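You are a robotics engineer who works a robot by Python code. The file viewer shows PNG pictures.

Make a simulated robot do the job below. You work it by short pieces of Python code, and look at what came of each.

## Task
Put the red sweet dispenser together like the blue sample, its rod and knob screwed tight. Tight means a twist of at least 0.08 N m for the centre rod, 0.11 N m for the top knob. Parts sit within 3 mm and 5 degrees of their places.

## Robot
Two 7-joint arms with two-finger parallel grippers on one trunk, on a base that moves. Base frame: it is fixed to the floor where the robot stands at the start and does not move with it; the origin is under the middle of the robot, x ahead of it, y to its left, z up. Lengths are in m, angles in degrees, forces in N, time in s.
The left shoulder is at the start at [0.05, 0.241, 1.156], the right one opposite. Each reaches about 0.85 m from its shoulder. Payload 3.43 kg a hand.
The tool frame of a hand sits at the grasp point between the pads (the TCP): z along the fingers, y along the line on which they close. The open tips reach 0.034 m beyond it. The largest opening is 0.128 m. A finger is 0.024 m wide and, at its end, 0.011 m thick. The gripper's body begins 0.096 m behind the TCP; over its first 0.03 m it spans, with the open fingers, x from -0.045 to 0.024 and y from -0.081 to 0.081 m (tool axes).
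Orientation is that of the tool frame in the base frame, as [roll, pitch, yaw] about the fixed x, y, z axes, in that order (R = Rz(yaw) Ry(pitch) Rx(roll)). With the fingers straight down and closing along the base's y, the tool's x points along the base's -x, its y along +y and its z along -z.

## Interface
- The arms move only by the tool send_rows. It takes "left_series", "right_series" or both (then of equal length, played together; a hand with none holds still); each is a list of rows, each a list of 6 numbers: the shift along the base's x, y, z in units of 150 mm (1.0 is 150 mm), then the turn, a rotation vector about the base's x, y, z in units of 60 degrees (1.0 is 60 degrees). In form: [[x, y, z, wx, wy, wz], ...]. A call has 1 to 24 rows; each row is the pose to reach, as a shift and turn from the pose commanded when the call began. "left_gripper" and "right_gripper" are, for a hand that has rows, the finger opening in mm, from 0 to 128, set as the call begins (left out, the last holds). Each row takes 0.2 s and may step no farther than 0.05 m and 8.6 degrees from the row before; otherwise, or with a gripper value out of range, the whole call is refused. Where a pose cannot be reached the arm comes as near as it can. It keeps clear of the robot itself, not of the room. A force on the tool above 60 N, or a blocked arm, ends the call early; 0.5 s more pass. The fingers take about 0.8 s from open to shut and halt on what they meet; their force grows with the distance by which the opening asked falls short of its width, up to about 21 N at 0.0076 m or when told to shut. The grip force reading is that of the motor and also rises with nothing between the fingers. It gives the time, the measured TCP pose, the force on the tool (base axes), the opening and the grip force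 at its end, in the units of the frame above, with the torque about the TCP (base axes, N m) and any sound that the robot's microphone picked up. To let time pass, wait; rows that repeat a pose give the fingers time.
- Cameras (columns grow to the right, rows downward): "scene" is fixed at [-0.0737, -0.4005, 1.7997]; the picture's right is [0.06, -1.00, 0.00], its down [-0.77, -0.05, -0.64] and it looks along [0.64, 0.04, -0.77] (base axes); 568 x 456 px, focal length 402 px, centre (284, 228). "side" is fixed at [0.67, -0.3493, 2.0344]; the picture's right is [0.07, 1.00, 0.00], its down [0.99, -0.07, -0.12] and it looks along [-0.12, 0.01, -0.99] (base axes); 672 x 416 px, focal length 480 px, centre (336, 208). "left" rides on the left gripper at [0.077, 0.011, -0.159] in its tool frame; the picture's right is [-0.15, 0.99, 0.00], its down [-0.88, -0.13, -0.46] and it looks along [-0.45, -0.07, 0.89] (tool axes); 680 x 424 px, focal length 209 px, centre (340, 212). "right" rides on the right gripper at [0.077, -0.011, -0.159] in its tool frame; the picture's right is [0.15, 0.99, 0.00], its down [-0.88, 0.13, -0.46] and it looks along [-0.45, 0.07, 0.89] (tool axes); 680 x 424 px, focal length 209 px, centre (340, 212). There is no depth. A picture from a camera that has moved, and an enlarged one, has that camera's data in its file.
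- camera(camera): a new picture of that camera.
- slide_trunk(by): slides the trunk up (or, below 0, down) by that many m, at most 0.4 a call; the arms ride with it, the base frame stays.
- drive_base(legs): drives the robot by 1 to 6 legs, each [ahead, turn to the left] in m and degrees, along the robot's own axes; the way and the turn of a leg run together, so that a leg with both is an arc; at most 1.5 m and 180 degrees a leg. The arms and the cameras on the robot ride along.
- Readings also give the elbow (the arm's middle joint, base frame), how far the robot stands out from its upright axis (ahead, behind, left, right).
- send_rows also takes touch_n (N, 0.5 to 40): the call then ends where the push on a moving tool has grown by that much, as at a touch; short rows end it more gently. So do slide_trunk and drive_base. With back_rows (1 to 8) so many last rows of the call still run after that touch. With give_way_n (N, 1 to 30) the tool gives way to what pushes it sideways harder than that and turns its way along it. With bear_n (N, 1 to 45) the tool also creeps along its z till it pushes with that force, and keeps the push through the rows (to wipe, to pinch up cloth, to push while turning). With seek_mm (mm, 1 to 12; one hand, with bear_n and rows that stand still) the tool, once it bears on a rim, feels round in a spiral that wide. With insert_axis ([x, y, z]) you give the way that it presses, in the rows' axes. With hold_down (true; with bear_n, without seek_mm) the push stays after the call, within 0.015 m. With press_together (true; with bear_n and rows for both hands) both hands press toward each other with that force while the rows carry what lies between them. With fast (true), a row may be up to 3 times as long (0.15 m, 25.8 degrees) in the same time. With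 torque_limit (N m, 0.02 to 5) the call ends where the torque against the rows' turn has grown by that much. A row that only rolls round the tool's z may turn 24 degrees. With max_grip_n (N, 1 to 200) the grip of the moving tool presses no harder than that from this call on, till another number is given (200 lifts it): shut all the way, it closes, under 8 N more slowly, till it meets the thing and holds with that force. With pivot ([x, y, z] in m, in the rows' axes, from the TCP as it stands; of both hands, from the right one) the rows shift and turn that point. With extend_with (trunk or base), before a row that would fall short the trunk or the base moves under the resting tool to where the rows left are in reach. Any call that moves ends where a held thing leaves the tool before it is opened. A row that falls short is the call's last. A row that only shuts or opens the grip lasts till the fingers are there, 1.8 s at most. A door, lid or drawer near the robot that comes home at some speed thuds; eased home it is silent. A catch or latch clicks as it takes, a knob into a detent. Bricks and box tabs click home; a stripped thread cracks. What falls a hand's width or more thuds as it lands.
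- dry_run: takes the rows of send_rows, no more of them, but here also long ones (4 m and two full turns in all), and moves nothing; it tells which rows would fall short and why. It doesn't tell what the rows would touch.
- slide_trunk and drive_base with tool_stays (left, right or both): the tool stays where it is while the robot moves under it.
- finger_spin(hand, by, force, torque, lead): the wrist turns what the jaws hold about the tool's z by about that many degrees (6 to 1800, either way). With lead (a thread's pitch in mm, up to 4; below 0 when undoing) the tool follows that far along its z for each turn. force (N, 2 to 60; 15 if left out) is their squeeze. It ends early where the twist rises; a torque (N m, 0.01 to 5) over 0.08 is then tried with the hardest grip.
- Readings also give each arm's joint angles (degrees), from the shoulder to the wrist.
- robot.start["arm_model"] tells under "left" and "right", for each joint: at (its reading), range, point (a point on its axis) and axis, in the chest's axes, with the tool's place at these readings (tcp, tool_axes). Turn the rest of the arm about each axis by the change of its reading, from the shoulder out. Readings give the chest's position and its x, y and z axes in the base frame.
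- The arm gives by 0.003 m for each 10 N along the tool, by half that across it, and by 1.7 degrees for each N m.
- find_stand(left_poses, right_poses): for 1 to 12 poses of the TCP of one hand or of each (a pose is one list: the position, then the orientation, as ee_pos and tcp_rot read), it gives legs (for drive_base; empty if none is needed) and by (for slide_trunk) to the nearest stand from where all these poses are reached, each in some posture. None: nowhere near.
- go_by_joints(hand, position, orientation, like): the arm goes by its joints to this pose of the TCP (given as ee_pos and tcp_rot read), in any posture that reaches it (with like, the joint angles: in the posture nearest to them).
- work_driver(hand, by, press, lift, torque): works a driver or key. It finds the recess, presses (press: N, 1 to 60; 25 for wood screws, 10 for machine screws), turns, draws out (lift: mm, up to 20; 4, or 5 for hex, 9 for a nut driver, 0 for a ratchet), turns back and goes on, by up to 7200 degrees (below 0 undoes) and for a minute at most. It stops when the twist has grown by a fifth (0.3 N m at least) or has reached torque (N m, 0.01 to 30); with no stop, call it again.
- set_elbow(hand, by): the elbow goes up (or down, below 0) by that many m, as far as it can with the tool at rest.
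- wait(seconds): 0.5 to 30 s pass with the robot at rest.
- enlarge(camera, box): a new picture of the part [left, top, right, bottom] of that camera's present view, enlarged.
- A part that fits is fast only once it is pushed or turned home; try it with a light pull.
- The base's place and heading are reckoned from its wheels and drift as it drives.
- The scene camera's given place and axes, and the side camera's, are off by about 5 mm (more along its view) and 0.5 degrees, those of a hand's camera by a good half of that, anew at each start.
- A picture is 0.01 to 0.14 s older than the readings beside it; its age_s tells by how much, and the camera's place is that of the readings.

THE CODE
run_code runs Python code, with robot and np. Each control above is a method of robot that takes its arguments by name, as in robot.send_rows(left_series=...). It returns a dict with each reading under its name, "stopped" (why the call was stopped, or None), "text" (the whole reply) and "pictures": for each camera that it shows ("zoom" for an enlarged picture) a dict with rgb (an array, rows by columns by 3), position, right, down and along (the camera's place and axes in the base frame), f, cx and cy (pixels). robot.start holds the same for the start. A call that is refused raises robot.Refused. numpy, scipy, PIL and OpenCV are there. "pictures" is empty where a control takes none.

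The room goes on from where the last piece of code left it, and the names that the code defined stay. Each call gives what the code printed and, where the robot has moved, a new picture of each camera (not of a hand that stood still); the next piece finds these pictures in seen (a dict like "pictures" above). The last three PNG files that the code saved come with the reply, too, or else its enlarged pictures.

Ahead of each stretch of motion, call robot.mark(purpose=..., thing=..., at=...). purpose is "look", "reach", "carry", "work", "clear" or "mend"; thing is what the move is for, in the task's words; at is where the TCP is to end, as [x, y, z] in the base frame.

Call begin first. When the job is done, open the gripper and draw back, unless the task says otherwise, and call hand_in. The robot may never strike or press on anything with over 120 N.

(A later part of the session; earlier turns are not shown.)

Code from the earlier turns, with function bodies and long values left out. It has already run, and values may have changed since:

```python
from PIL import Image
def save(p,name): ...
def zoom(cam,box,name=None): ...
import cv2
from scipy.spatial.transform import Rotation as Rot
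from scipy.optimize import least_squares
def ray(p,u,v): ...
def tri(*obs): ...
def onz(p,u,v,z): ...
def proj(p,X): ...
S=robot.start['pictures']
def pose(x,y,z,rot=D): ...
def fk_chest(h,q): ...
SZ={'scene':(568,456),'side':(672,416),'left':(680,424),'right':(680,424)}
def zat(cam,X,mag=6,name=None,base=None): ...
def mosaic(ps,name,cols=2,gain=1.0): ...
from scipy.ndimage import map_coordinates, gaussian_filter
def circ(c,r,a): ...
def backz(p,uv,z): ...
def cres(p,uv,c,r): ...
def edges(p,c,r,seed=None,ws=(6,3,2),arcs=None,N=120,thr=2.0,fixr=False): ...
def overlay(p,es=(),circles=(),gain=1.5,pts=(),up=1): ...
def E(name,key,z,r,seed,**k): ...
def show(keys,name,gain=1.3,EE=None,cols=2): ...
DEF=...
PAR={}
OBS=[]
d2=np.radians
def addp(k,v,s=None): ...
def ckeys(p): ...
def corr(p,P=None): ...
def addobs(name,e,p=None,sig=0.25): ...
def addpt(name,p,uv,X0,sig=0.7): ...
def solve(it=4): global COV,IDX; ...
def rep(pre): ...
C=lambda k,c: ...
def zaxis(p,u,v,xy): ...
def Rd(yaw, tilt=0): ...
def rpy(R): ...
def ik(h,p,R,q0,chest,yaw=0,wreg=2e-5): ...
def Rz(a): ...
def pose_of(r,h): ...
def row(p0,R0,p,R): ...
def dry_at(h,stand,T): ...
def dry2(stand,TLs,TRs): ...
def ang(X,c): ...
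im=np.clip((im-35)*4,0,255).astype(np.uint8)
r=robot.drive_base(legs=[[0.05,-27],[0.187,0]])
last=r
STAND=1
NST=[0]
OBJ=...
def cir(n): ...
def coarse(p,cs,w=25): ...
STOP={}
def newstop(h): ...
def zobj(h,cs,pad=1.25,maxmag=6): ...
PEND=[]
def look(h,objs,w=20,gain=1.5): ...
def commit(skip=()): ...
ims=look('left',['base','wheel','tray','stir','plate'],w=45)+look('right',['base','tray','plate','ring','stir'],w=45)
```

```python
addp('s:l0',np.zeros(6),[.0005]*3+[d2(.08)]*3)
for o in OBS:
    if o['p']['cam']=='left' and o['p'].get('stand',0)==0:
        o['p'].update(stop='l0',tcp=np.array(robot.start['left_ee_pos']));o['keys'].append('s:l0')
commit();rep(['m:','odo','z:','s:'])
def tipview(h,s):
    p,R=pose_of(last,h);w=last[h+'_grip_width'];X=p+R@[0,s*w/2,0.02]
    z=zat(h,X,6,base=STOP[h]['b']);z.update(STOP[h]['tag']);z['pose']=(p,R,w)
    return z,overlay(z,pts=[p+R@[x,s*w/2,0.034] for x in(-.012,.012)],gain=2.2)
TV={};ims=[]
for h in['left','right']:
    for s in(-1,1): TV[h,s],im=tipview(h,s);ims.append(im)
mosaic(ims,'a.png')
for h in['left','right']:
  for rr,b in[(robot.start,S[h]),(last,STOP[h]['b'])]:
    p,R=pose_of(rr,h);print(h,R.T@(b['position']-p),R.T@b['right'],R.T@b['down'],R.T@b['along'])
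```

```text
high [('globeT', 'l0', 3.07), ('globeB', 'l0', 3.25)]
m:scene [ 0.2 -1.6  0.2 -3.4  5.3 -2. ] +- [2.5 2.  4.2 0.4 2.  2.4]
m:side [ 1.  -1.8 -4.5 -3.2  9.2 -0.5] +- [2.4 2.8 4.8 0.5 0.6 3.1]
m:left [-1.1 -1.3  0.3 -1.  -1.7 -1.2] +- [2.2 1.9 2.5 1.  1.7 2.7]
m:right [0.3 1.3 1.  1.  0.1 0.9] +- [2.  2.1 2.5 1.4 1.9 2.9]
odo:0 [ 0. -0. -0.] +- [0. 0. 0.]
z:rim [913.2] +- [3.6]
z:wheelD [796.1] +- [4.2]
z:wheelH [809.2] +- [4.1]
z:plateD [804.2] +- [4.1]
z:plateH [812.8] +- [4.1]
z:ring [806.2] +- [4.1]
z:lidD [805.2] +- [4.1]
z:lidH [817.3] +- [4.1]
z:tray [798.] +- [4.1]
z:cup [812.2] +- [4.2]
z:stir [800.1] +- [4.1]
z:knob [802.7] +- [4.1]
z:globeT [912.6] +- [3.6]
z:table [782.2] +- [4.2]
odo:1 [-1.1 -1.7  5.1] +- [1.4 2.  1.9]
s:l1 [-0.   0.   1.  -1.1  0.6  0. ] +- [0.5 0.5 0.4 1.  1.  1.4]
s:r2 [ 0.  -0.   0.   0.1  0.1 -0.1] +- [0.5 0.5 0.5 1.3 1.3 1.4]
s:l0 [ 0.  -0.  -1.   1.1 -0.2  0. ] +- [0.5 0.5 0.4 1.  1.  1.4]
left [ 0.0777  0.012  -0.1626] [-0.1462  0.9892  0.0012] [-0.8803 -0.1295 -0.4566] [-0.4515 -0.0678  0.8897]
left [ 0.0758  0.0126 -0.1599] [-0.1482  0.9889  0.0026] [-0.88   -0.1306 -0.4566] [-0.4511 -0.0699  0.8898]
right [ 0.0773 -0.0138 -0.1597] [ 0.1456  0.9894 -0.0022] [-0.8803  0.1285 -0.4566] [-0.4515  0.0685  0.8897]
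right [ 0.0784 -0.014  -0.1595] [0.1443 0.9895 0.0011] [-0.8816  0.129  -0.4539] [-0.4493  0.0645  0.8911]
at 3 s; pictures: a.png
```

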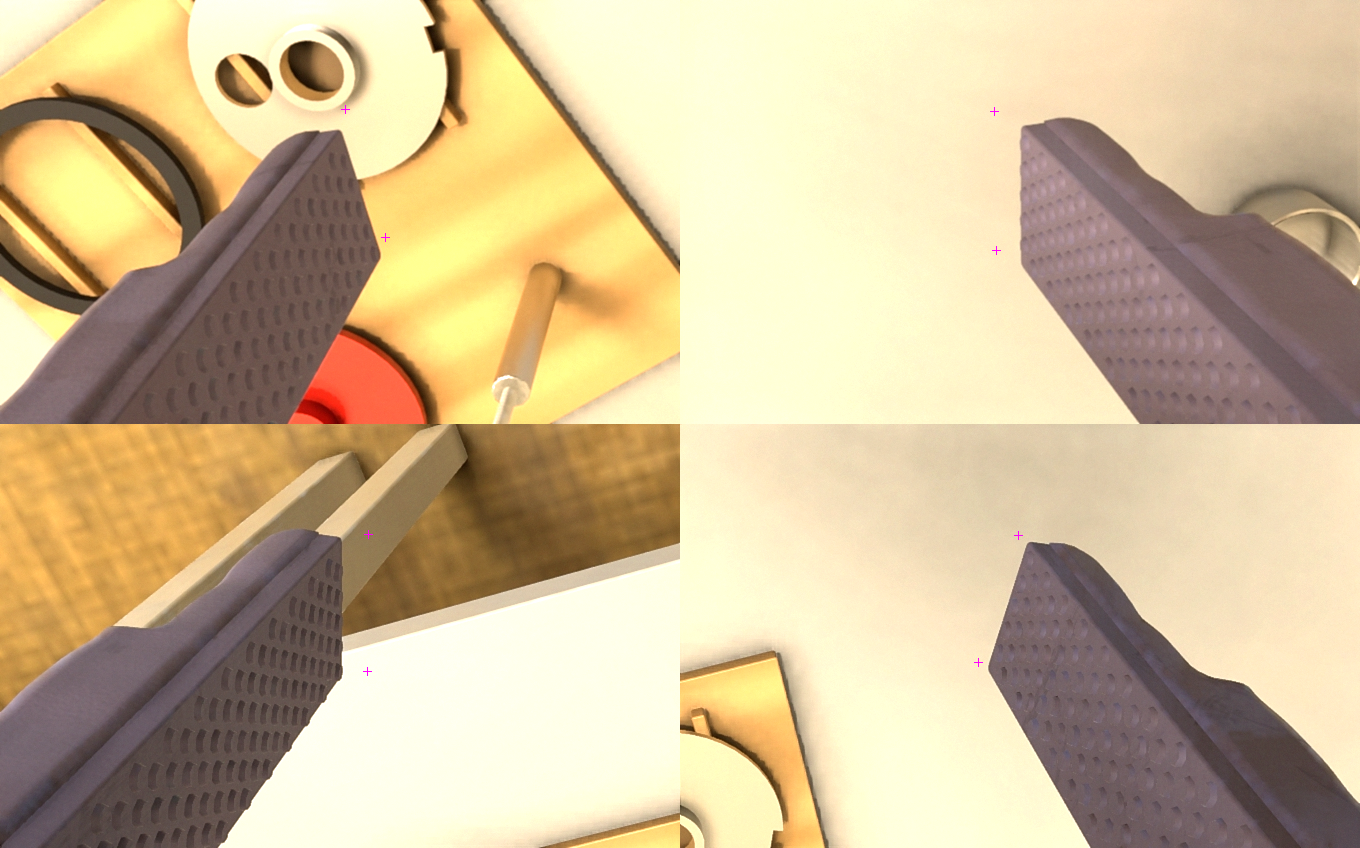

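```python
def orth(R): U,_,Vt=np.linalg.svd(R);return U@Vt
MT={'left':(np.array([0.077,0.0113,-0.159]),orth(np.array([[-0.1456,0.9893,0],[-0.8803,-0.1295,-0.4565],[-0.4516,-0.0665,0.8897]]).T)),
    'right':(np.array([0.077,-0.0113,-0.159]),orth(np.array([[0.1456,0.9893,0],[-0.8803,0.1295,-0.4565],[-0.4516,0.0665,0.8897]]).T))}
def fk_world(r,h):
    p,R,_=fk_chest(h,r[h+'_joint angles']);Rc=orth(np.array(r['chest axes']).T)
    return Rc@p+r['chest position'],Rc@R
def fuse(r,h,b,verbose=True):
    Rc=orth(np.array([b['right'],b['down'],b['along']]).T);R=Rc@MT[h][1].T
    pc=np.array(b['position'])-R@MT[h][0];pr,Rr=pose_of(r,h);pf,Rf=fk_world(r,h)
    p=0.5*pr+0.2*pc+0.3*pf
    if verbose: print(h,'read',pr,'cam',np.round((pc-pr)*1e3,1),'fk',np.round((pf-pr)*1e3,1),'cmd',np.round((CMD[h][0]-pr)*1e3,1) if h in CMD else '','rpy',np.round(rpy(R),2),np.round(rpy(Rf),2))
    return p,R
CMD={}
def camtag(h,p,R):
    Rc=R@MT[h][1];return dict(position=p+R@MT[h][0],right=Rc[:,0],down=Rc[:,1],along=Rc[:,2],tcp=p,toolR=R)
for sid,h,rr,b in[('l0','left',robot.start,S['left']),('l1','left',last,STOP['left']['b']),('r2','right',last,STOP['right']['b'])]:
    t=camtag(h,*fuse(rr,h,b))
    for o in OBS:
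        if o['p'].get('stop')==sid: o['p'].update(t)
    if sid!='l0': STOP[h]['tag'].update(t);CMD[h]=(t['tcp'].copy(),t['toolR'].copy())
def newstop(h):
    b=robot.camera(camera=h)['pictures'][h];NST[0]+=1;sid=h[0]+str(NST[0])
    tag=dict(cam=h,stand=STAND,stop=sid,**camtag(h,*fuse(last,h,b)));b.update(tag)
    addp('s:'+sid,np.zeros(6),[.0006]*3+[d2(.06)]*3);STOP[h]=dict(b=b,tag=tag,r=last);return b
def toolcam(p,P=None):
    P=P or PAR;h=p['cam'];t,R=MT[h];m=P['m:'+h];t=t+R@m[:3];R=R@cv2.Rodrigues(m[3:])[0]
    return dict(p,position=t,right=R[:,0],down=R[:,1],along=R[:,2])
addp('tip',[0.012,0,0.034],[0.001,0.0007,0.001])
def addtip(p,s,w,uvp,uvm,sig=1.5):
    def f(P):
        a,b,c=P['tip'];return (proj(toolcam(p,P),[[a,s*(w/2+b),c],[-a,s*(w/2+b),c]])-[uvp,uvm]).ravel()/sig
    OBS.append(dict(name='tip',p=dict(cam=p['cam']),keys=['m:'+p['cam'],'tip'],f=f,w=1/sig))
addtip(TV['left',-1],-1,.128,(340,130),(381,257));addtip(TV['left',1],1,.128,(341,125),(341,264))
addtip(TV['right',-1],-1,.128,(342,113),(342,254));addtip(TV['right',1],1,.128,(349,118),(308,243))
solve(10);rep(['m:','odo','z:','s:','tip']);print([round(o['rms'],2) for o in OBS if o['name']=='tip'])
```

```text
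left read [ 0.4397 -0.0124  1.1557] cam [-0.7  0.5  3.6] fk [ 0.5 -0.2  0.5] cmd  rpy [-179.93   -0.01  179.97] [-179.96    0.03 -179.88]
left read [ 0.5926 -0.3128  1.1561] cam [1.3 0.1 0.9] fk [0.6 0.7 0.7] cmd  rpy [179.94  -0.02 152.05] [179.99   0.01 152.2 ]
right read [ 0.3118 -0.4537  1.12  ] cam [-3.  -1.8  0.3] fk [ 0.4 -0.2  0.3] cmd  rpy [-179.91   -0.16  152.12] [-179.99    0.02  152.18]
m:scene [-1.4  1.1  3.7 -3.3  7.9  0.9] +- [1.4 1.1 2.3 0.4 1.2 1.4]
m:side [-0.1 -0.2 -0.5 -3.3  9.5  3.3] +- [1.1 1.2 2.4 0.5 0.5 1.8]
m:left [-0.1 -1.7  4.  -1.1 -3.5  2.6] +- [0.3 0.5 1.7 1.  1.2 1.2]
m:right [-1.3 -2.7  4.1  1.1 -1.6  3.9] +- [0.4 0.5 1.7 1.4 1.5 1.3]
odo:0 [ 0. -0. -0.] +- [0. 0. 0.]
z:rim [907.8] +- [1.7]
z:wheelD [790.6] +- [1.8]
z:wheelH [803.7] +- [1.8]
z:plateD [798.8] +- [1.8]
z:plateH [807.3] +- [1.8]
z:ring [800.7] +- [1.8]
z:lidD [799.8] +- [1.8]
z:lidH [811.9] +- [1.8]
z:tray [792.5] +- [1.8]
z:cup [806.7] +- [2.]
z:stir [794.5] +- [1.8]
z:knob [797.2] +- [1.8]
z:globeT [907.2] +- [1.8]
z:table [776.5] +- [1.9]
odo:1 [-0.5 -2.2  4.9] +- [0.8 1.3 1.8]
s:l1 [ 0.1 -0.1  0.1 -1.3  0.7  0.6] +- [0.5 0.4 0.3 1.  1.  1.2]
s:r2 [-0.1  0.1 -0.2 -0.   0.  -0.2] +- [0.5 0.4 0.4 1.3 1.3 1.2]
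s:l0 [ 0.  -0.   0.2  0.8 -0.2  0.3] +- [0.5 0.5 0.3 1.  1.  1.3]
tip [11.8  1.  33.2] +- [0.1 0.5 0.9]
[np.float64(0.77), np.float64(0.58), np.float64(0.88), np.float64(0.92)]
at 3 s; pictures: none, as the robot has not moved
```

```python
def w2o(p,R=None):
    o=PAR['odo:%d'%STAND];Ro=Rz(np.degrees(o[2]));q=Ro.T@(np.array(p,float)-[o[0],o[1],0])
    return q if R is None else (q,Ro.T@R)
def o2w(p,R=None):
    o=PAR['odo:%d'%STAND];Ro=Rz(np.degrees(o[2]));q=Ro@np.array(p,float)+[o[0],o[1],0]
    return q if R is None else (q,Ro@R)
def smooth(pts,blend):
    pts=[np.array(p,float) for p in pts];out=[pts[0]]
    for i in range(1,len(pts)-1):
        a,b,c=pts[i-1:i+2];la=np.linalg.norm(a-b);lc=np.linalg.norm(c-b)
        A_=b+(a-b)/la*min(blend,la/2);C_=b+(c-b)/lc*min(blend,lc/2)
        out+=[(1-t)**2*A_+2*t*(1-t)*b+t*t*C_ for t in np.linspace(0,1,15)]
    out.append(pts[-1]);return np.array(out)
def plan(h,way,R=None,step=0.045,blend=0.05,turn=(0,1),n=None,rstep=8.0):
    p0,R0=CMD[h];P=smooth([p0]+[w2o(w) for w in way],blend);R1=R0 if R is None else w2o([0,0,0],R)[1]
    s=np.r_[0,np.cumsum(np.linalg.norm(np.diff(P,axis=0),axis=1)+1e-9)];rv=Rot.from_matrix(R1@R0.T).as_rotvec()
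    for m in([n] if n else range(1,80)):
        t=np.arange(m+1)/m;a=0.25
        u=np.where(t<a,t*t/(2*a),np.where(t>1-a,1-a-(1-t)**2/(2*a),t-a/2))/(1-a)
        Q=np.stack([np.interp(u*s[-1],s,P[:,k]) for k in range(3)],-1);w=np.clip((u-turn[0])/(turn[1]-turn[0]),0,1)
        if np.linalg.norm(np.diff(Q,axis=0),axis=1).max()<=step and np.diff(w).max()*np.degrees(np.linalg.norm(rv))<=rstep: break
    return [(q,Rot.from_rotvec(rv*x).as_matrix()@R0) for q,x in zip(Q[1:],w[1:])]
def brief(r,h): print(h,'t',r['clock'],'pos',r[h+'_ee_pos'],r[h+'_tcp_rot'],'F',r[h+'_force'],'M',r[h+'_moment'],'w',r[h+'_grip_width'],r[h+'_grip_force'],'q',r[h+'_joint angles'],'el',r[h+'_elbow'],'chest',r['chest position'],'stop:',r['stopped'],'|',[l for l in r['text'].split('\n') if l.split(':')[0] not in robot.start])
def play(paths,dry=False,**kw):
    global last
    a={h+'_series':[row(*CMD[h],p,R) for p,R in P] for h,P in paths.items()}
    if dry: t=robot.dry_run(**a)['text'];print(len(list(a.values())[0]),'rows:',t);return t.startswith('every row')
    r=robot.send_rows(**a,**kw);last=r
    for h,P in paths.items():
        if r['stopped'] or 'bear_n' in kw or 'give_way_n' in kw: CMD[h]=(pose_of(r,h)[0],P[-1][1])
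        else: CMD[h]=(P[-1][0].copy(),P[-1][1].copy())
        brief(r,h)
    return r
def mark(purpose,thing,p): robot.mark(purpose=purpose,thing=thing,at=[round(float(x),4) for x in w2o(p)])
def go(h,way,R=None,grip=None,purpose=None,thing=None,step=0.045,blend=0.05,turn=(0,1),n=None,check=True,**kw):
    P=plan(h,way,R,step,blend,turn,n)
    if check and not play({h:P},dry=True): raise RuntimeError('not in reach')
    if purpose: mark(purpose,thing,way[-1])
    if grip is not None: kw[h+'_gripper']=grip
    return play({h:P},**kw)
c,_=cir('cupO')
go('left',[c+[0,0,0.16],c+[0,0,0.062]],Rd(0),grip=76,purpose='reach',thing='steel cup',blend=0.08)
newstop('left');ims=look('left',['cup','wheel','tray'],w=30)
for s in(-1,1): TV['left',s],im=tipview('left',s);ims.append(im)
mosaic(ims,'a.png')
```

```text
14 rows: every row is in reach
left t 6.4 pos [0.8819, -0.1528, 0.8668] [180.0, -0.1, -180.0] F [-0.3, 0.0, -0.1] M [0.02, -0.01, -0.03] w 0.0757 0.1 q [89.8, 25.1, -102.9, 47.4, -81.1, 80.5, -130.7] el [0.6762, 0.0596, 1.1516] chest [0.2102, -0.0954, 1.1561] stop: None | ["left joints allow a turn about the tool's z of: [40.0, -300.0]"]
left read [ 0.8819 -0.1528  0.8668] cam [1.5 0.2 1.6] fk [0.7 1.1 0.5] cmd [ 0.1 -0.4  1.9] rpy [179.98  -0.1  179.96] [179.99  -0.22 179.92]
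left cupO d [-1.   0.8] D 53.6/53.4 114 0.21 
left wheelD d [-1.3  1.1] D 99.6/99.2 119 0.18 
left wheelH d [-1.3  1.1] D 25.2/25.1 115 0.19 
left wheelB d [-1.3  1.1] D 13.5/13.4 120 0.13 
left trayO None
left trayI None
at 6 s; pictures: scene, left, side, a.png
```

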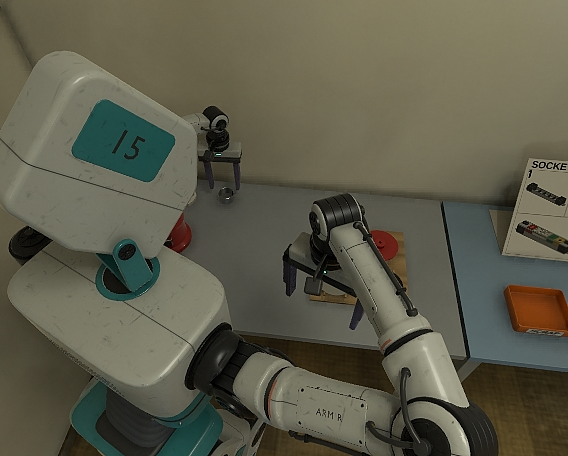

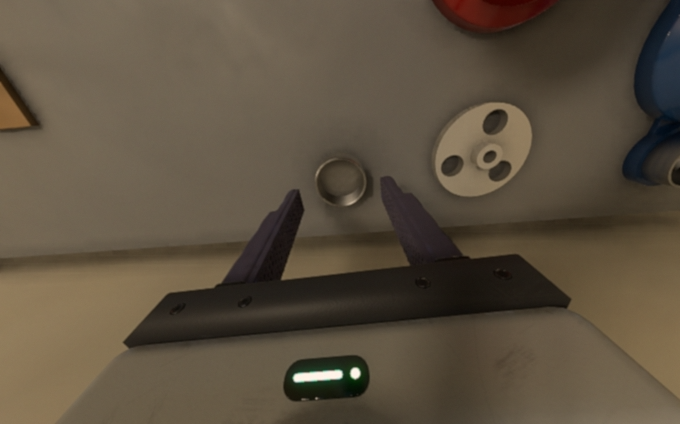

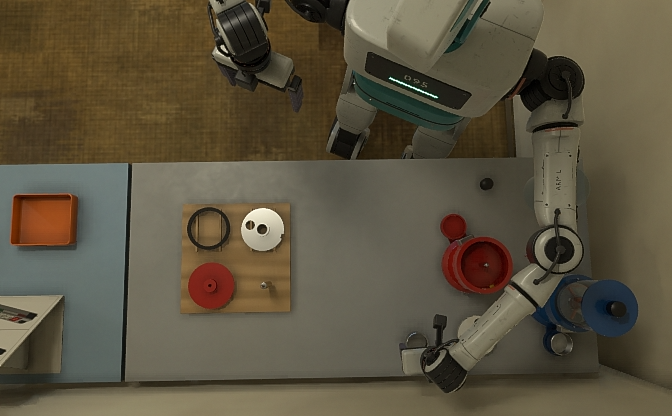

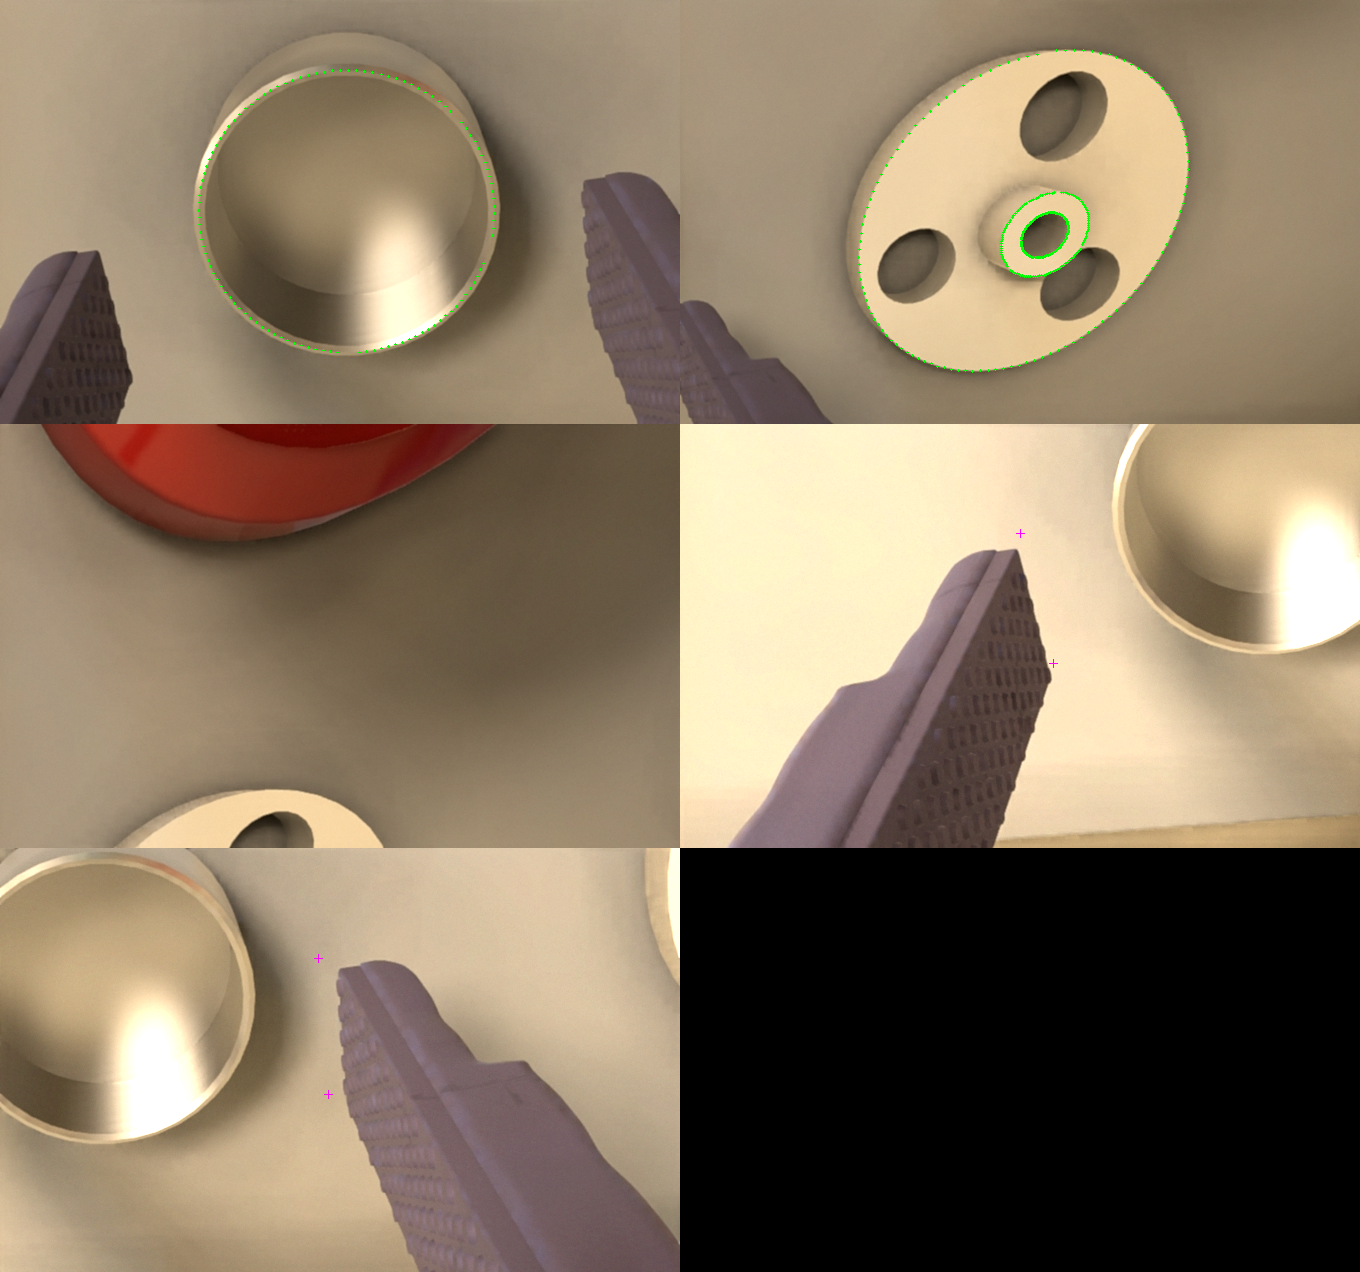

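```python
def addtip1(p,s,w,uv,sx=1,sig=1.0):
    def f(P):
        a,b,c=P['tip'];return (proj(toolcam(p,P),[sx*a,s*(w/2+b),c])[0]-uv)/sig
    OBS.append(dict(name='tip',p=dict(cam=p['cam']),keys=['m:'+p['cam'],'tip'],f=f,w=1/sig))
addtip1(TV['left',-1],-1,.0759,(338,125));addtip1(TV['left',-1],-1,.0759,(371,258),-1,1.5);addtip1(TV['left',1],1,.0759,(339,121))
pc_=PEND[0][2]
commit();rep(['m:l','odo:1','z:','s:','tip','xy:cup','r:wheel']);print([round(float(o['rms']),2) for o in OBS if o['name']=='tip'])
c,r_=cir('cupO')
for rr in(0.0274,0.0258):
    e=edges(corr(pc_),c,rr,ws=(2,1.5,1.5));print(e['c'],e['r']*2000,e['n'],e['rms'])
print(zaxis(corr(pc_),347,31,c[:2]-[0.0274*np.cos(d2(8)),-0.0274*np.sin(d2(8))]))
def toolnow(h):
    t=STOP[h]['tag'];s=PAR['s:'+t['stop']];return o2w(t['tcp']+s[:3],cv2.Rodrigues(s[3:])[0]@t['toolR'])
print(toolnow('left')[0],o2w(CMD['left'][0]))
```

```text
high [('globeT', 'l0', 3.11), ('globeB', 'l0', 3.29)]
m:left [-0.2 -1.8  4.7 -0.8 -3.6  2.5] +- [0.2 0.5 1.2 0.9 1.  1. ]
z:rim [907.9] +- [1.3]
z:wheelD [791.] +- [1.4]
r:wheelD [99.1] +- [0.1]
z:wheelH [804.] +- [1.4]
r:wheelH [25.1] +- [0.]
r:wheelB [13.4] +- [0.]
z:plateD [799.1] +- [1.4]
z:plateH [807.6] +- [1.4]
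z:ring [801.] +- [1.4]
z:lidD [800.] +- [1.4]
z:lidH [812.1] +- [1.4]
z:tray [792.8] +- [1.4]
xy:cup [ 881.6 -150.8] +- [1.  0.9]
z:cup [806.8] +- [1.5]
z:stir [794.8] +- [1.4]
z:knob [797.5] +- [1.4]
z:globeT [907.4] +- [1.4]
z:table [777.] +- [1.4]
odo:1 [-0.  -1.2  3.8] +- [0.7 1.  1.6]
s:l1 [-0.3  0.   0.1 -1.3  0.4  1.6] +- [0.3 0.3 0.3 0.9 0.9 1. ]
s:r2 [ 0.   0.2 -0.2 -0.1  0.1  0.2] +- [0.4 0.4 0.4 1.3 1.3 1.2]
s:l0 [ 0.  -0.   0.2  0.9 -0.5  0.3] +- [0.5 0.5 0.3 0.9 0.9 1.3]
tip [11.8  0.7 33.1] +- [0.1 0.3 0.9]
s:l3 [ 0.3 -0.4 -0.2 -0.4  0.3 -0.3] +- [0.5 0.5 0.4 0.9 0.9 0.9]
[0.75, 1.31, 0.71, 1.12, 0.47, 2.21, 0.1]
[ 0.8814 -0.1508  0.8068] 55.26232264119234 108 0.26749964089511175
[ 0.8814 -0.1508  0.8068] 51.05737180355862 120 0.19088117042462657
(np.float64(0.7768), array([0. , 0.2]))
[ 0.8833 -0.1507  0.8671] [ 0.8825 -0.1511  0.8687]
at 6 s; pictures: none, as the robot has not moved
```

```python
def sync(h,rot=False):
    p,R=w2o(*toolnow(h));CMD[h]=(p,R if rot else CMD[h][1])
def grip(h,w,**kw): return play({h:[CMD[h]]},**{h+'_gripper':w},**kw)
sync('left')
cupxy=np.array([0.8814,-0.1508])
go('left',[[*cupxy,0.827]],step=0.02,purpose='reach',thing='steel cup')
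grip('left',0)
newstop('left')
def held(h,specs,guess,w=20,gain=1.5,arcs=None):
    # specs: [(dz,r)], guess: world centre of the first circle; fits the centre in 3D with known radii
    cs=[(np.array(guess)+[0,0,dz],r) for dz,r in specs];p=zobj(h,cs);pc=corr(p);sh=coarse(pc,cs,w)
    es=[edges(pc,c,r,proj(pc,c)[0]+sh,ws=(3,2,1.5),arcs=arcs) for c,r in cs]
    f=least_squares(lambda x:np.concatenate([cres(pc,e['uv'],x+[0,0,dz],r) for e,(dz,r) in zip(es,specs) if e]),np.array(guess,float),loss='cauchy',f_scale=0.5,x_scale=1e-3)
    t,R=toolnow(h);print('held at',f.x,'rel tool (world axes, mm)',np.round((f.x-t)*1e3,2),'tool axes',np.round(R.T@(f.x-t)*1e3,2),'n',[e and e['n'] for e in es],'D',[e and round(e['r']*2000,2) for e in es],'rms',round(float(np.sqrt(np.mean(f.fun**2))),2))
    return f.x,overlay(pc,es,gain=gain),pc,es
x,im,_,_=held('left',[(0,0.02553)],[*cupxy,0.8068]);cupT=toolnow('left')[1].T@(x-toolnow('left')[0])
ims=[im]+look('left',['wheel']);commit()
mosaic(ims,'a.png')
```

```text
3 rows: every row is in reach
left t 7.5 pos [0.8784, -0.1548, 0.8289] [180.0, -0.1, 179.9] F [0.8, 0.5, 0.2] M [-0.01, -0.05, 0.0] w 0.0757 0.1 q [86.1, 24.4, -103.3, 46.5, -82.1, 76.8, -130.7] el [0.676, 0.0534, 1.1315] chest [0.2102, -0.0953, 1.1561] stop: None | ["left joints allow a turn about the tool's z of: [40.0, -300.0]"]
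left t 8.6 pos [0.8785, -0.1549, 0.8291] [-179.9, -0.1, 179.9] F [0.3, 0.6, -0.2] M [0.02, -0.03, -0.02] w 0.053 21.1 q [86.1, 24.4, -103.3, 46.5, -82.1, 76.8, -130.7] el [0.6739, 0.058, 1.1316] chest [0.2102, -0.0953, 1.1561] stop: None | ['left_mean force: [0.3, -0.04, -0.05]', 'right_mean force: [0.31, -0.11, 0.06]', "left joints allow a turn about the tool's z of: [40.0, -300.0]"]
left read [ 0.8785 -0.1549  0.8291] cam [2.1 1.6 0.9] fk [0.8 2.4 0.6] cmd [ 2.4  2.  -2.1] rpy [-179.94   -0.06  179.85] [-179.96   -0.11  179.89]
held at [ 0.8814 -0.1518  0.8073] rel tool (world axes, mm) [  1.69  -0.11 -22.2 ] tool axes [-1.72 -0.09 22.2 ] n [119] D [np.float64(51.2)] rms 0.23
left wheelD d [ 0.1 -0.5] D 99.1/99.1 120 0.18 
left wheelH d [ 0.1 -0.5] D 25.1/25.1 118 0.25 
left wheelB d [ 0.1 -0.5] D 13.4/13.4 120 0.15 
high [('globeT', 'l0', 3.11), ('globeB', 'l0', 3.28)]
at 9 s; pictures: scene, left, side, a.png
```

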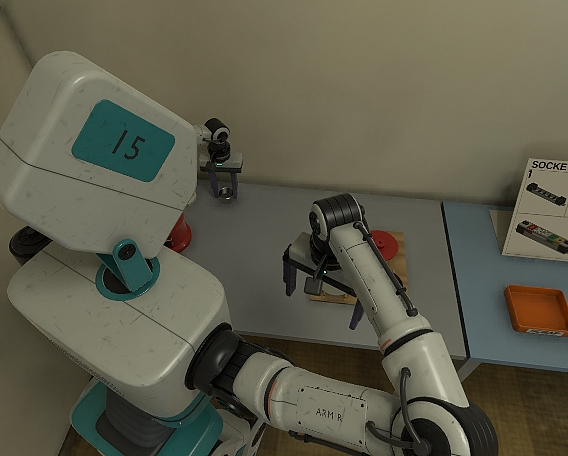

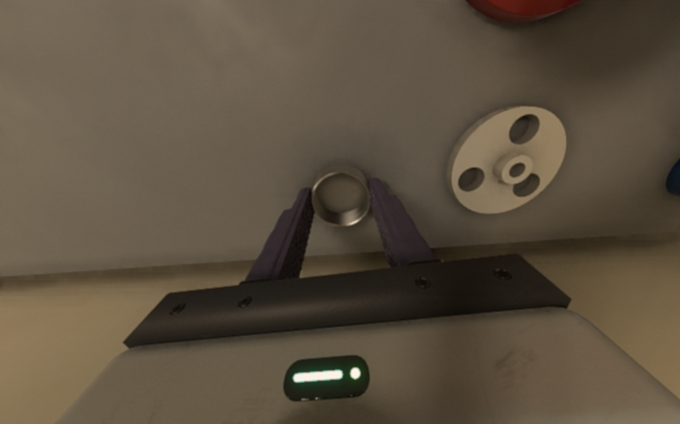

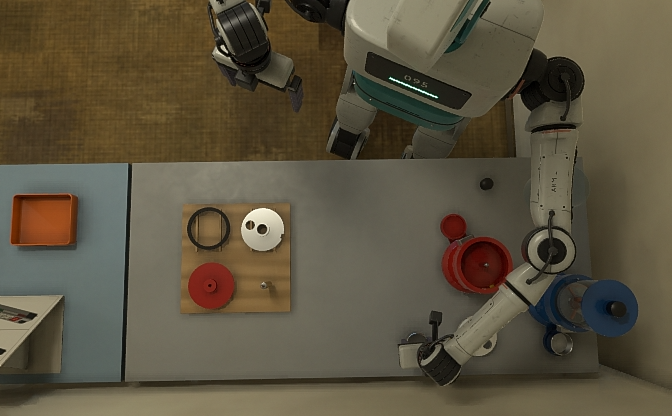

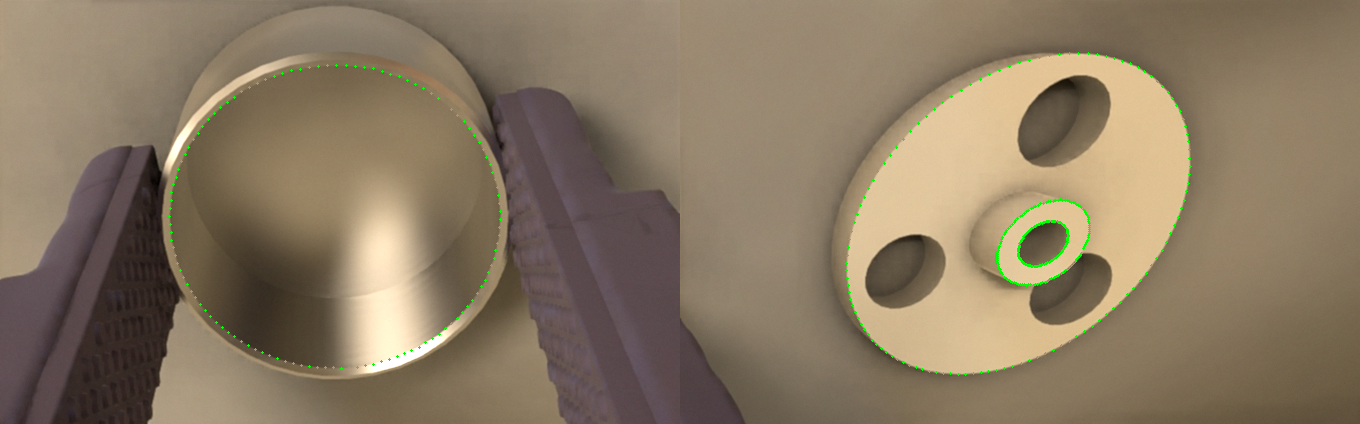

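```python
def tcp_for(X,R,off): return np.array(X)-R@off
t,_=cir('trayO');R17=Rd(17)
pT=tcp_for([t[0],t[1],t[2]+0.007+0.030],R17,cupT)
CMD['left']=(0.5*(CMD['left'][0]+w2o(toolnow('left')[0])),CMD['left'][1])
go('left',[[0.875,-0.151,0.885],[0.60,-0.12,0.885],pT+[0,0,0.025],pT],R17,purpose='carry',thing='steel cup',turn=(0.1,0.9),step=0.04)
newstop('left')
x,im,pc,_=held('left',[(0,0.02553)],toolnow('left')[0]+toolnow('left')[1]@cupT)
xt,im2,_,_=held('left',[(0,cir('trayO')[1]),(0,cir('trayI')[1])],t,arcs=[(125,270)])
print('cup-tray',(x-xt)*1e3,t)
mosaic([im,im2],'a.png')
```

```text
15 rows: every row is in reach
left t 11.6 pos [0.5932, -0.0298, 0.8708] [-179.8, -0.1, -163.2] F [-0.3, 0.3, -0.8] M [-0.02, 0.02, -0.01] w 0.0226 0.1 q [100.5, 63.6, -113.6, 136.4, -97.1, 76.5, -62.7] el [0.628, 0.2604, 1.1785] chest [0.2092, -0.0965, 1.1565] stop: stopped in row 14 (left hand): the held thing left the tool; the commanded pose is now the measured one | ["left joints allow a turn about the tool's z of: [110.0, -230.0]", 'stopped in row 14 (left hand): the held thing left the tool; the commanded pose is now the measured one']
left read [ 0.5932 -0.0298  0.8708] cam [ 0.1 -2.   0.6] fk [ 0.  -1.9 -0.6] cmd [0. 0. 0.] rpy [-179.85   -0.17 -163.23] [-179.66   -0.21 -163.18]
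held at [ 0.5949 -0.0273  0.8472] rel tool (world axes, mm) [  1.72   2.26 -23.51] tool axes [-2.37  1.72 23.5 ] n [12] D [np.float64(50.68)] rms 0.45
held at [ 0.5946 -0.0239  0.7927] rel tool (world axes, mm) [  1.4    5.7  -78.03] tool axes [-3.23  5.24 78.01] n [37, 37] D [np.float64(66.69), np.float64(56.91)] rms 0.45
cup-tray [ 0.3129 -3.4334 54.5244] [ 0.5952 -0.0245  0.7929]
at 12 s; pictures: scene, left, side, a.png
```

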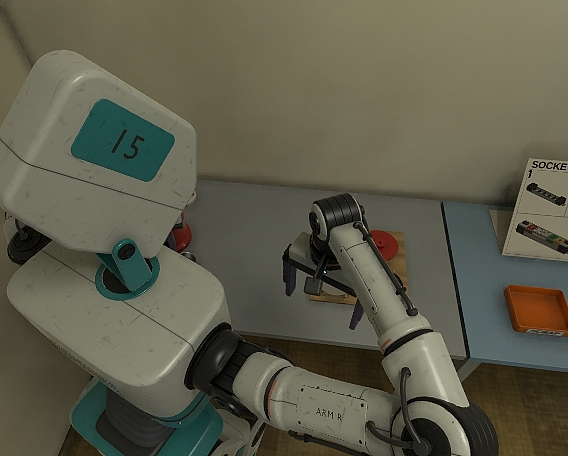

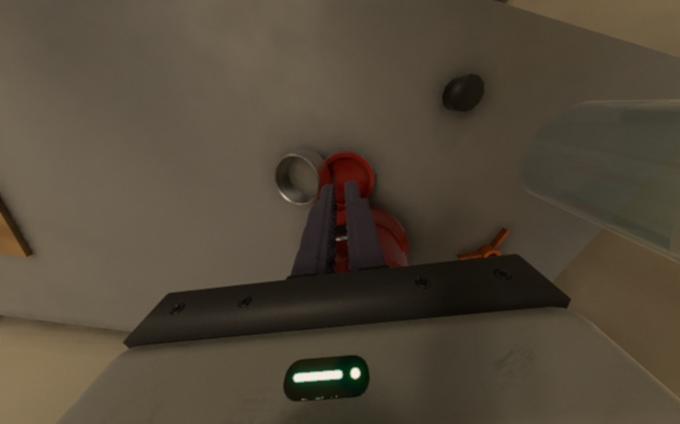

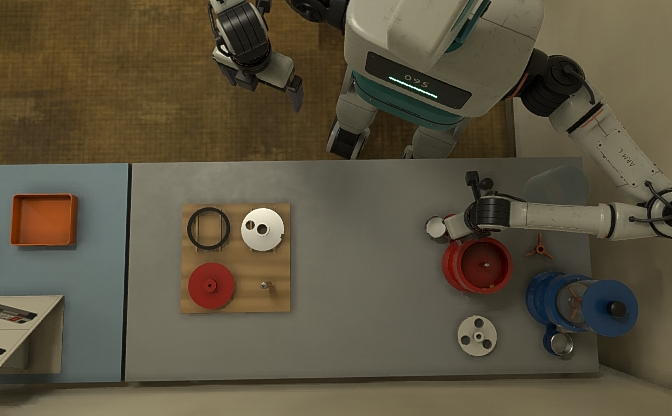

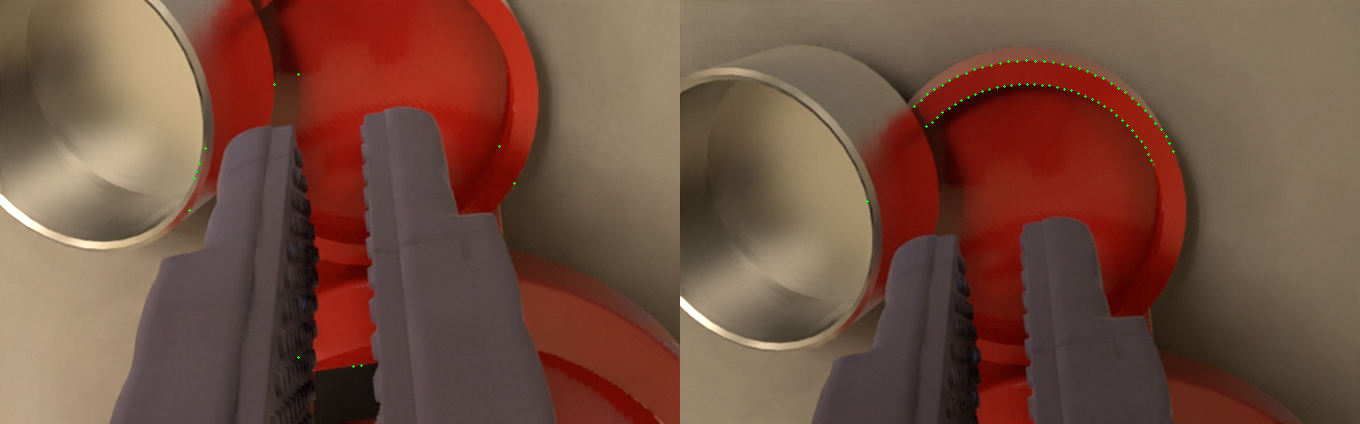

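```python
print(last['text'])
sync('left',rot=False)
pz=zobj('left',[([0.60,-0.07,0.81],0.035)]);pc=corr(pz)
pside=zat('side',[0.597,-0.075,0.81]);psc=corr(pside)
ims=[overlay(pc),overlay(psc)]+look('left',['tray','knob'])
def sidecheck(names):
    p=corr(zat('side',cir(names[0])[0]-[0.005,0.014,0]));es=[]
    for n in names:
        c,r=cir(n);e=edges(p,c,r,ws=(5,2,1.5));es.append(e);print('side',n,np.round((e['c']-c)*1e3,2),round(e['r']*2000,1),e['n'])
    return overlay(p,es)
sidecheck(['rimO','rimI'])
mosaic(ims,'a.png')
pl1=[o['p'] for o in OBS if o['name']=='trayO' and o['p'].get('stop')=='l1'][0];pr2=[o['p'] for o in OBS if o['name']=='trayO' and o['p'].get('stop')=='r2'][0]
X=tri((corr(pl1),470,325),(corr(pr2),457,368));print('chute corner',X)
B=PAR['xy:base'];u=(PAR['xy:tray']-B)/np.linalg.norm(PAR['xy:tray']-B);print((X[0][:2]-B)@u,(X[0][:2]-B)@[-u[1],u[0]])
```

```text
clock: 11.6
left_ee_pos: [0.5932, -0.0298, 0.8708]
left_tcp_rot: [-179.8, -0.1, -163.2]
left_force: [-0.3, 0.3, -0.8]
left_moment: [-0.02, 0.02, -0.01]
left_grip_width: 0.0226
left_grip_force: 0.1
left_joint angles: [100.5, 63.6, -113.6, 136.4, -97.1, 76.5, -62.7]
left_elbow: [0.628, 0.2604, 1.1785]
right_ee_pos: [0.312, -0.4535, 1.1203]
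right_tcp_rot: [180.0, 0.0, 152.2]
right_force: [-0.8, -0.4, -0.6]
right_moment: [0.01, 0.02, 0.01]
right_grip_width: 0.1279
right_grip_force: 0.1
right_joint angles: [2.8, 123.5, 33.2, 131.0, 137.9, -90.7, 50.9]
right_elbow: [0.0291, -0.5602, 1.3396]
left joints allow a turn about the tool's z of: [110.0, -230.0]
trunk travel left (down, up): [-0.328, 0.073]
robot x, y, heading: [0.2112, -0.0914, -27.7]
stands out: [0.372, 0.28, 0.574, 0.566]
chest position: [0.2092, -0.0965, 1.1565]
chest axes: [[0.8844, -0.4668, 0.0002], [0.4668, 0.8844, -0.0003], [0.0, 0.0003, 1.0]]
stopped in row 14 (left hand): the held thing left the tool; the commanded pose is now the measured one
left trayO d [-0.6  0.6] D 66.0/66.0 71 0.35 
left trayI d [-0.7  0.5] D 56.8/56.7 61 0.24 
left knobT d [-0.9  0.9] D 31.2/31.3 72 0.47 
side rimO [0.03 0.   0.  ] 131.8 110
side rimI [-0.02  0.01  0.  ] 111.7 118
chute corner (array([ 0.6335, -0.031 ,  0.8574]), array([0., 0.]))
0.07235864520905044 0.017565644170963284
at 12 s; pictures: a.png
```

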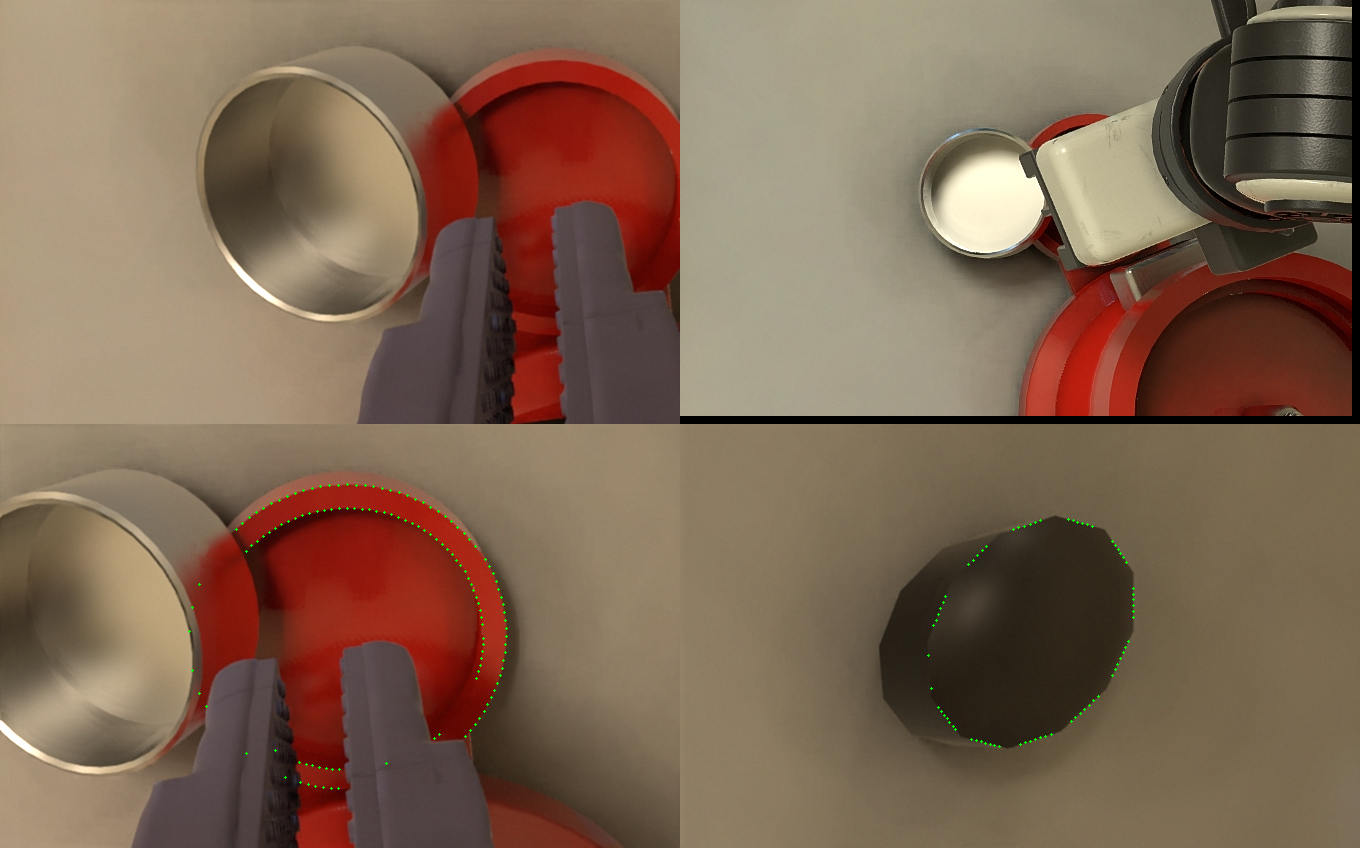

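```python
commit(skip=('knobT',))
def inframe(p,c,R):  # camera in the frame with origin c and axes R
    return dict(p,position=R.T@(np.array(p['position'])-c),right=R.T@p['right'],down=R.T@p['down'],along=R.T@p['along'])
def Rxy(a): return Rot.from_rotvec([a[0],a[1],0]).as_matrix()
def fit5(obs,x0):  # obs: (camera, uv, dz, r)
    f=least_squares(lambda x:np.concatenate([cres(inframe(p,x[:3],Rxy(x[3:])),np.array(uv,float),[0,0,dz],r) for p,uv,dz,r in obs]),x0,loss='cauchy',f_scale=1.0,x_scale=[1e-3]*3+[.02]*2)
    return f.x,np.sqrt(np.mean(f.fun**2))
obs=[(pc,[(197,170),(215,98),(280,66),(350,86),(410,160),(427,230),(400,298),(335,322),(265,298),(215,240)],0,0.0275),
     (pc,[(352,46),(420,70),(465,125),(478,180)],-0.030,0.0275),
     (psc,[(240,193),(260,146),(304,128),(304,258),(260,240),(345,245)],0,0.0275)]
f=least_squares(lambda x:np.concatenate([cres(inframe(p,x[:3],Rxy(x[3:])),np.array(uv,float),[0,0,dz],r) for p,uv,dz,r in obs]),[0.60,-0.078,0.815,0.35,0.03],x_scale=[1e-3]*3+[.02]*2);x=f.x;print(x,np.degrees(x[3:]),np.sqrt(np.mean(f.fun**2)))
pf=inframe(pc,x[:3],Rxy(x[3:]));e1=edges(pf,[0,0,0],0.0255,ws=(3,2));e2=edges(pf,[0,0,0],0.0275,ws=(3,2))
x,rms=fit5([(pc,e1['uv'],0,.02553),(pc,e2['uv'],0,.0276)]+obs[1:],x);print(x,np.degrees(x[3:]),rms);cupX=x
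pf=inframe(pc,x[:3],Rxy(x[3:]))
t,_=cir('trayO');print(t)
mosaic([overlay(pf,[e1,e2],circles=[([0,0,-.03],.0275)]),overlay(corr(pr2),circles=[(t-[0,0,d],0.0283) for d in(0.006,0.010)],gain=2.5,up=2)[150:620,400:950]],'a.png')
```

```text
high [('globeT', 'l0', 3.11), ('globeB', 'l0', 3.29)]
[ 0.5946 -0.0778  0.8132  0.3307  0.0172] [18.9468  0.9843] 2.4790947656645614
[ 0.5942 -0.0774  0.8142  0.3486  0.031 ] [19.9734  1.7749] 1.3119210662941363
[ 0.5952 -0.0244  0.7929]
at 12 s; pictures: a.png
```

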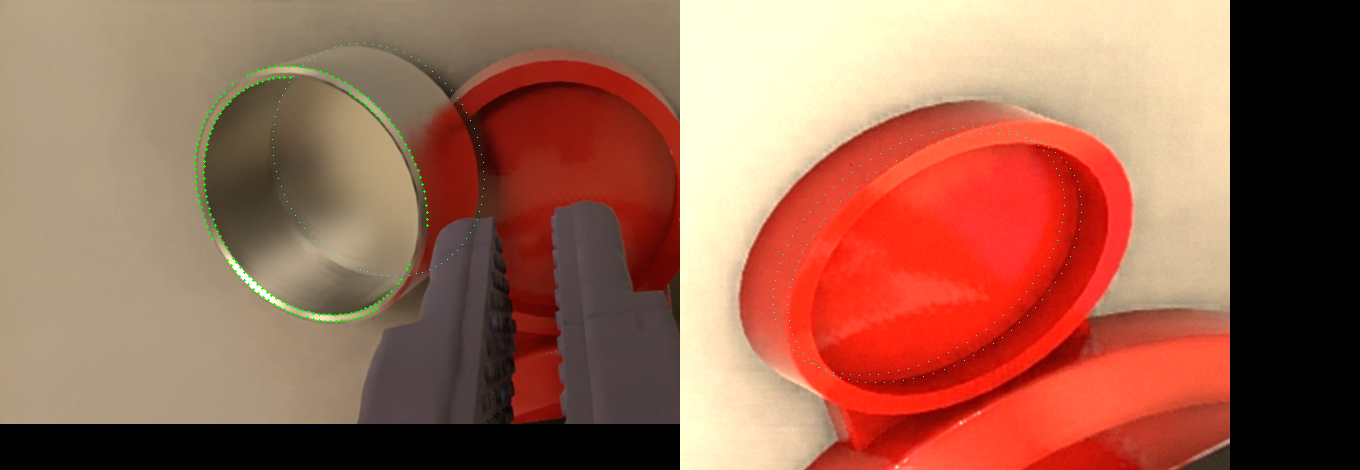

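```python
Rt_=Rxy([d2(19.5),d2(1.3)]);ax=Rt_[:,2];Rg=Rt_@Rd(8)
sync('left',rot=True)
go('left',[cupX[:3]+ax*0.050+[0,0.02,0.008],cupX[:3]+ax*0.044],Rg,grip=68,purpose='mend',thing='steel cup',step=0.022)
newstop('left')
def cupfit(x,h='left'):
    pz=zobj(h,[(x[:3],0.036)]);pc=corr(pz);pf=inframe(pc,x[:3],Rxy(x[3:]));sh=coarse(pf,[([0,0,0],0.0255),([0,0,0],0.0275)],25);sd=proj(pf,[0,0,0])[0]+sh
    e1=edges(pf,[0,0,0],0.0255,sd,ws=(3,2));e2=edges(pf,[0,0,0],0.0275,sd,ws=(3,2))
    y,rms=fit5([(pc,e1['uv'],0,.02553),(pc,e2['uv'],0,.02758)],x)
    t,R=toolnow(h);print('cup',y[:3],np.degrees(y[3:]),'rms',round(rms,2),e1['n'],e2['n'],'in tool',R.T@(y[:3]-t)*1e3,'axis in tool',np.degrees(R.T@Rxy(y[3:])[:,2])[:2])
    return y,overlay(inframe(pc,y[:3],Rxy(y[3:])),[e1,e2],circles=[([0,0,-.03],.0275)])
y,im=cupfit(cupX);ims=[im]+look('left',['tray']);commit();mosaic(ims,'a.png')
```

```text
4 rows: every row is in reach
left t 12.9 pos [0.5947, -0.0925, 0.8549] [160.4, 1.3, -172.3] F [0.6, -1.3, 0.0] M [0.0, -0.01, 0.02] w 0.0676 0.0 q [96.3, 32.4, -112.7, 114.6, -85.4, 88.4, -63.9] el [0.6742, 0.101, 1.1775] chest [0.2092, -0.097, 1.1565] stop: None | ["left joints allow a turn about the tool's z of: [100.0, -240.0]"]
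left read [ 0.5947 -0.0925  0.8549] cam [ 0.9 -0.1 -0.2] fk [-0.3 -0.8 -0.9] cmd [ 0.1 -0.6  0.8] rpy [ 160.35    1.23 -172.3 ] [ 160.32    1.27 -172.17]
cup [ 0.5945 -0.0774  0.8151] [19.9529  2.7038] rms 0.77 92 74 in tool [-0.4034  0.1272 42.0154] axis in tool [-1.0834 -0.4841]
left trayO d [-0.2  0.3] D 66.0/65.9 71 0.23 
left trayI d [-0.2  0.3] D 56.9/56.7 70 0.22 
high [('globeT', 'l0', 3.11), ('globeB', 'l0', 3.29)]
at 13 s; pictures: scene, left, side, a.png
```

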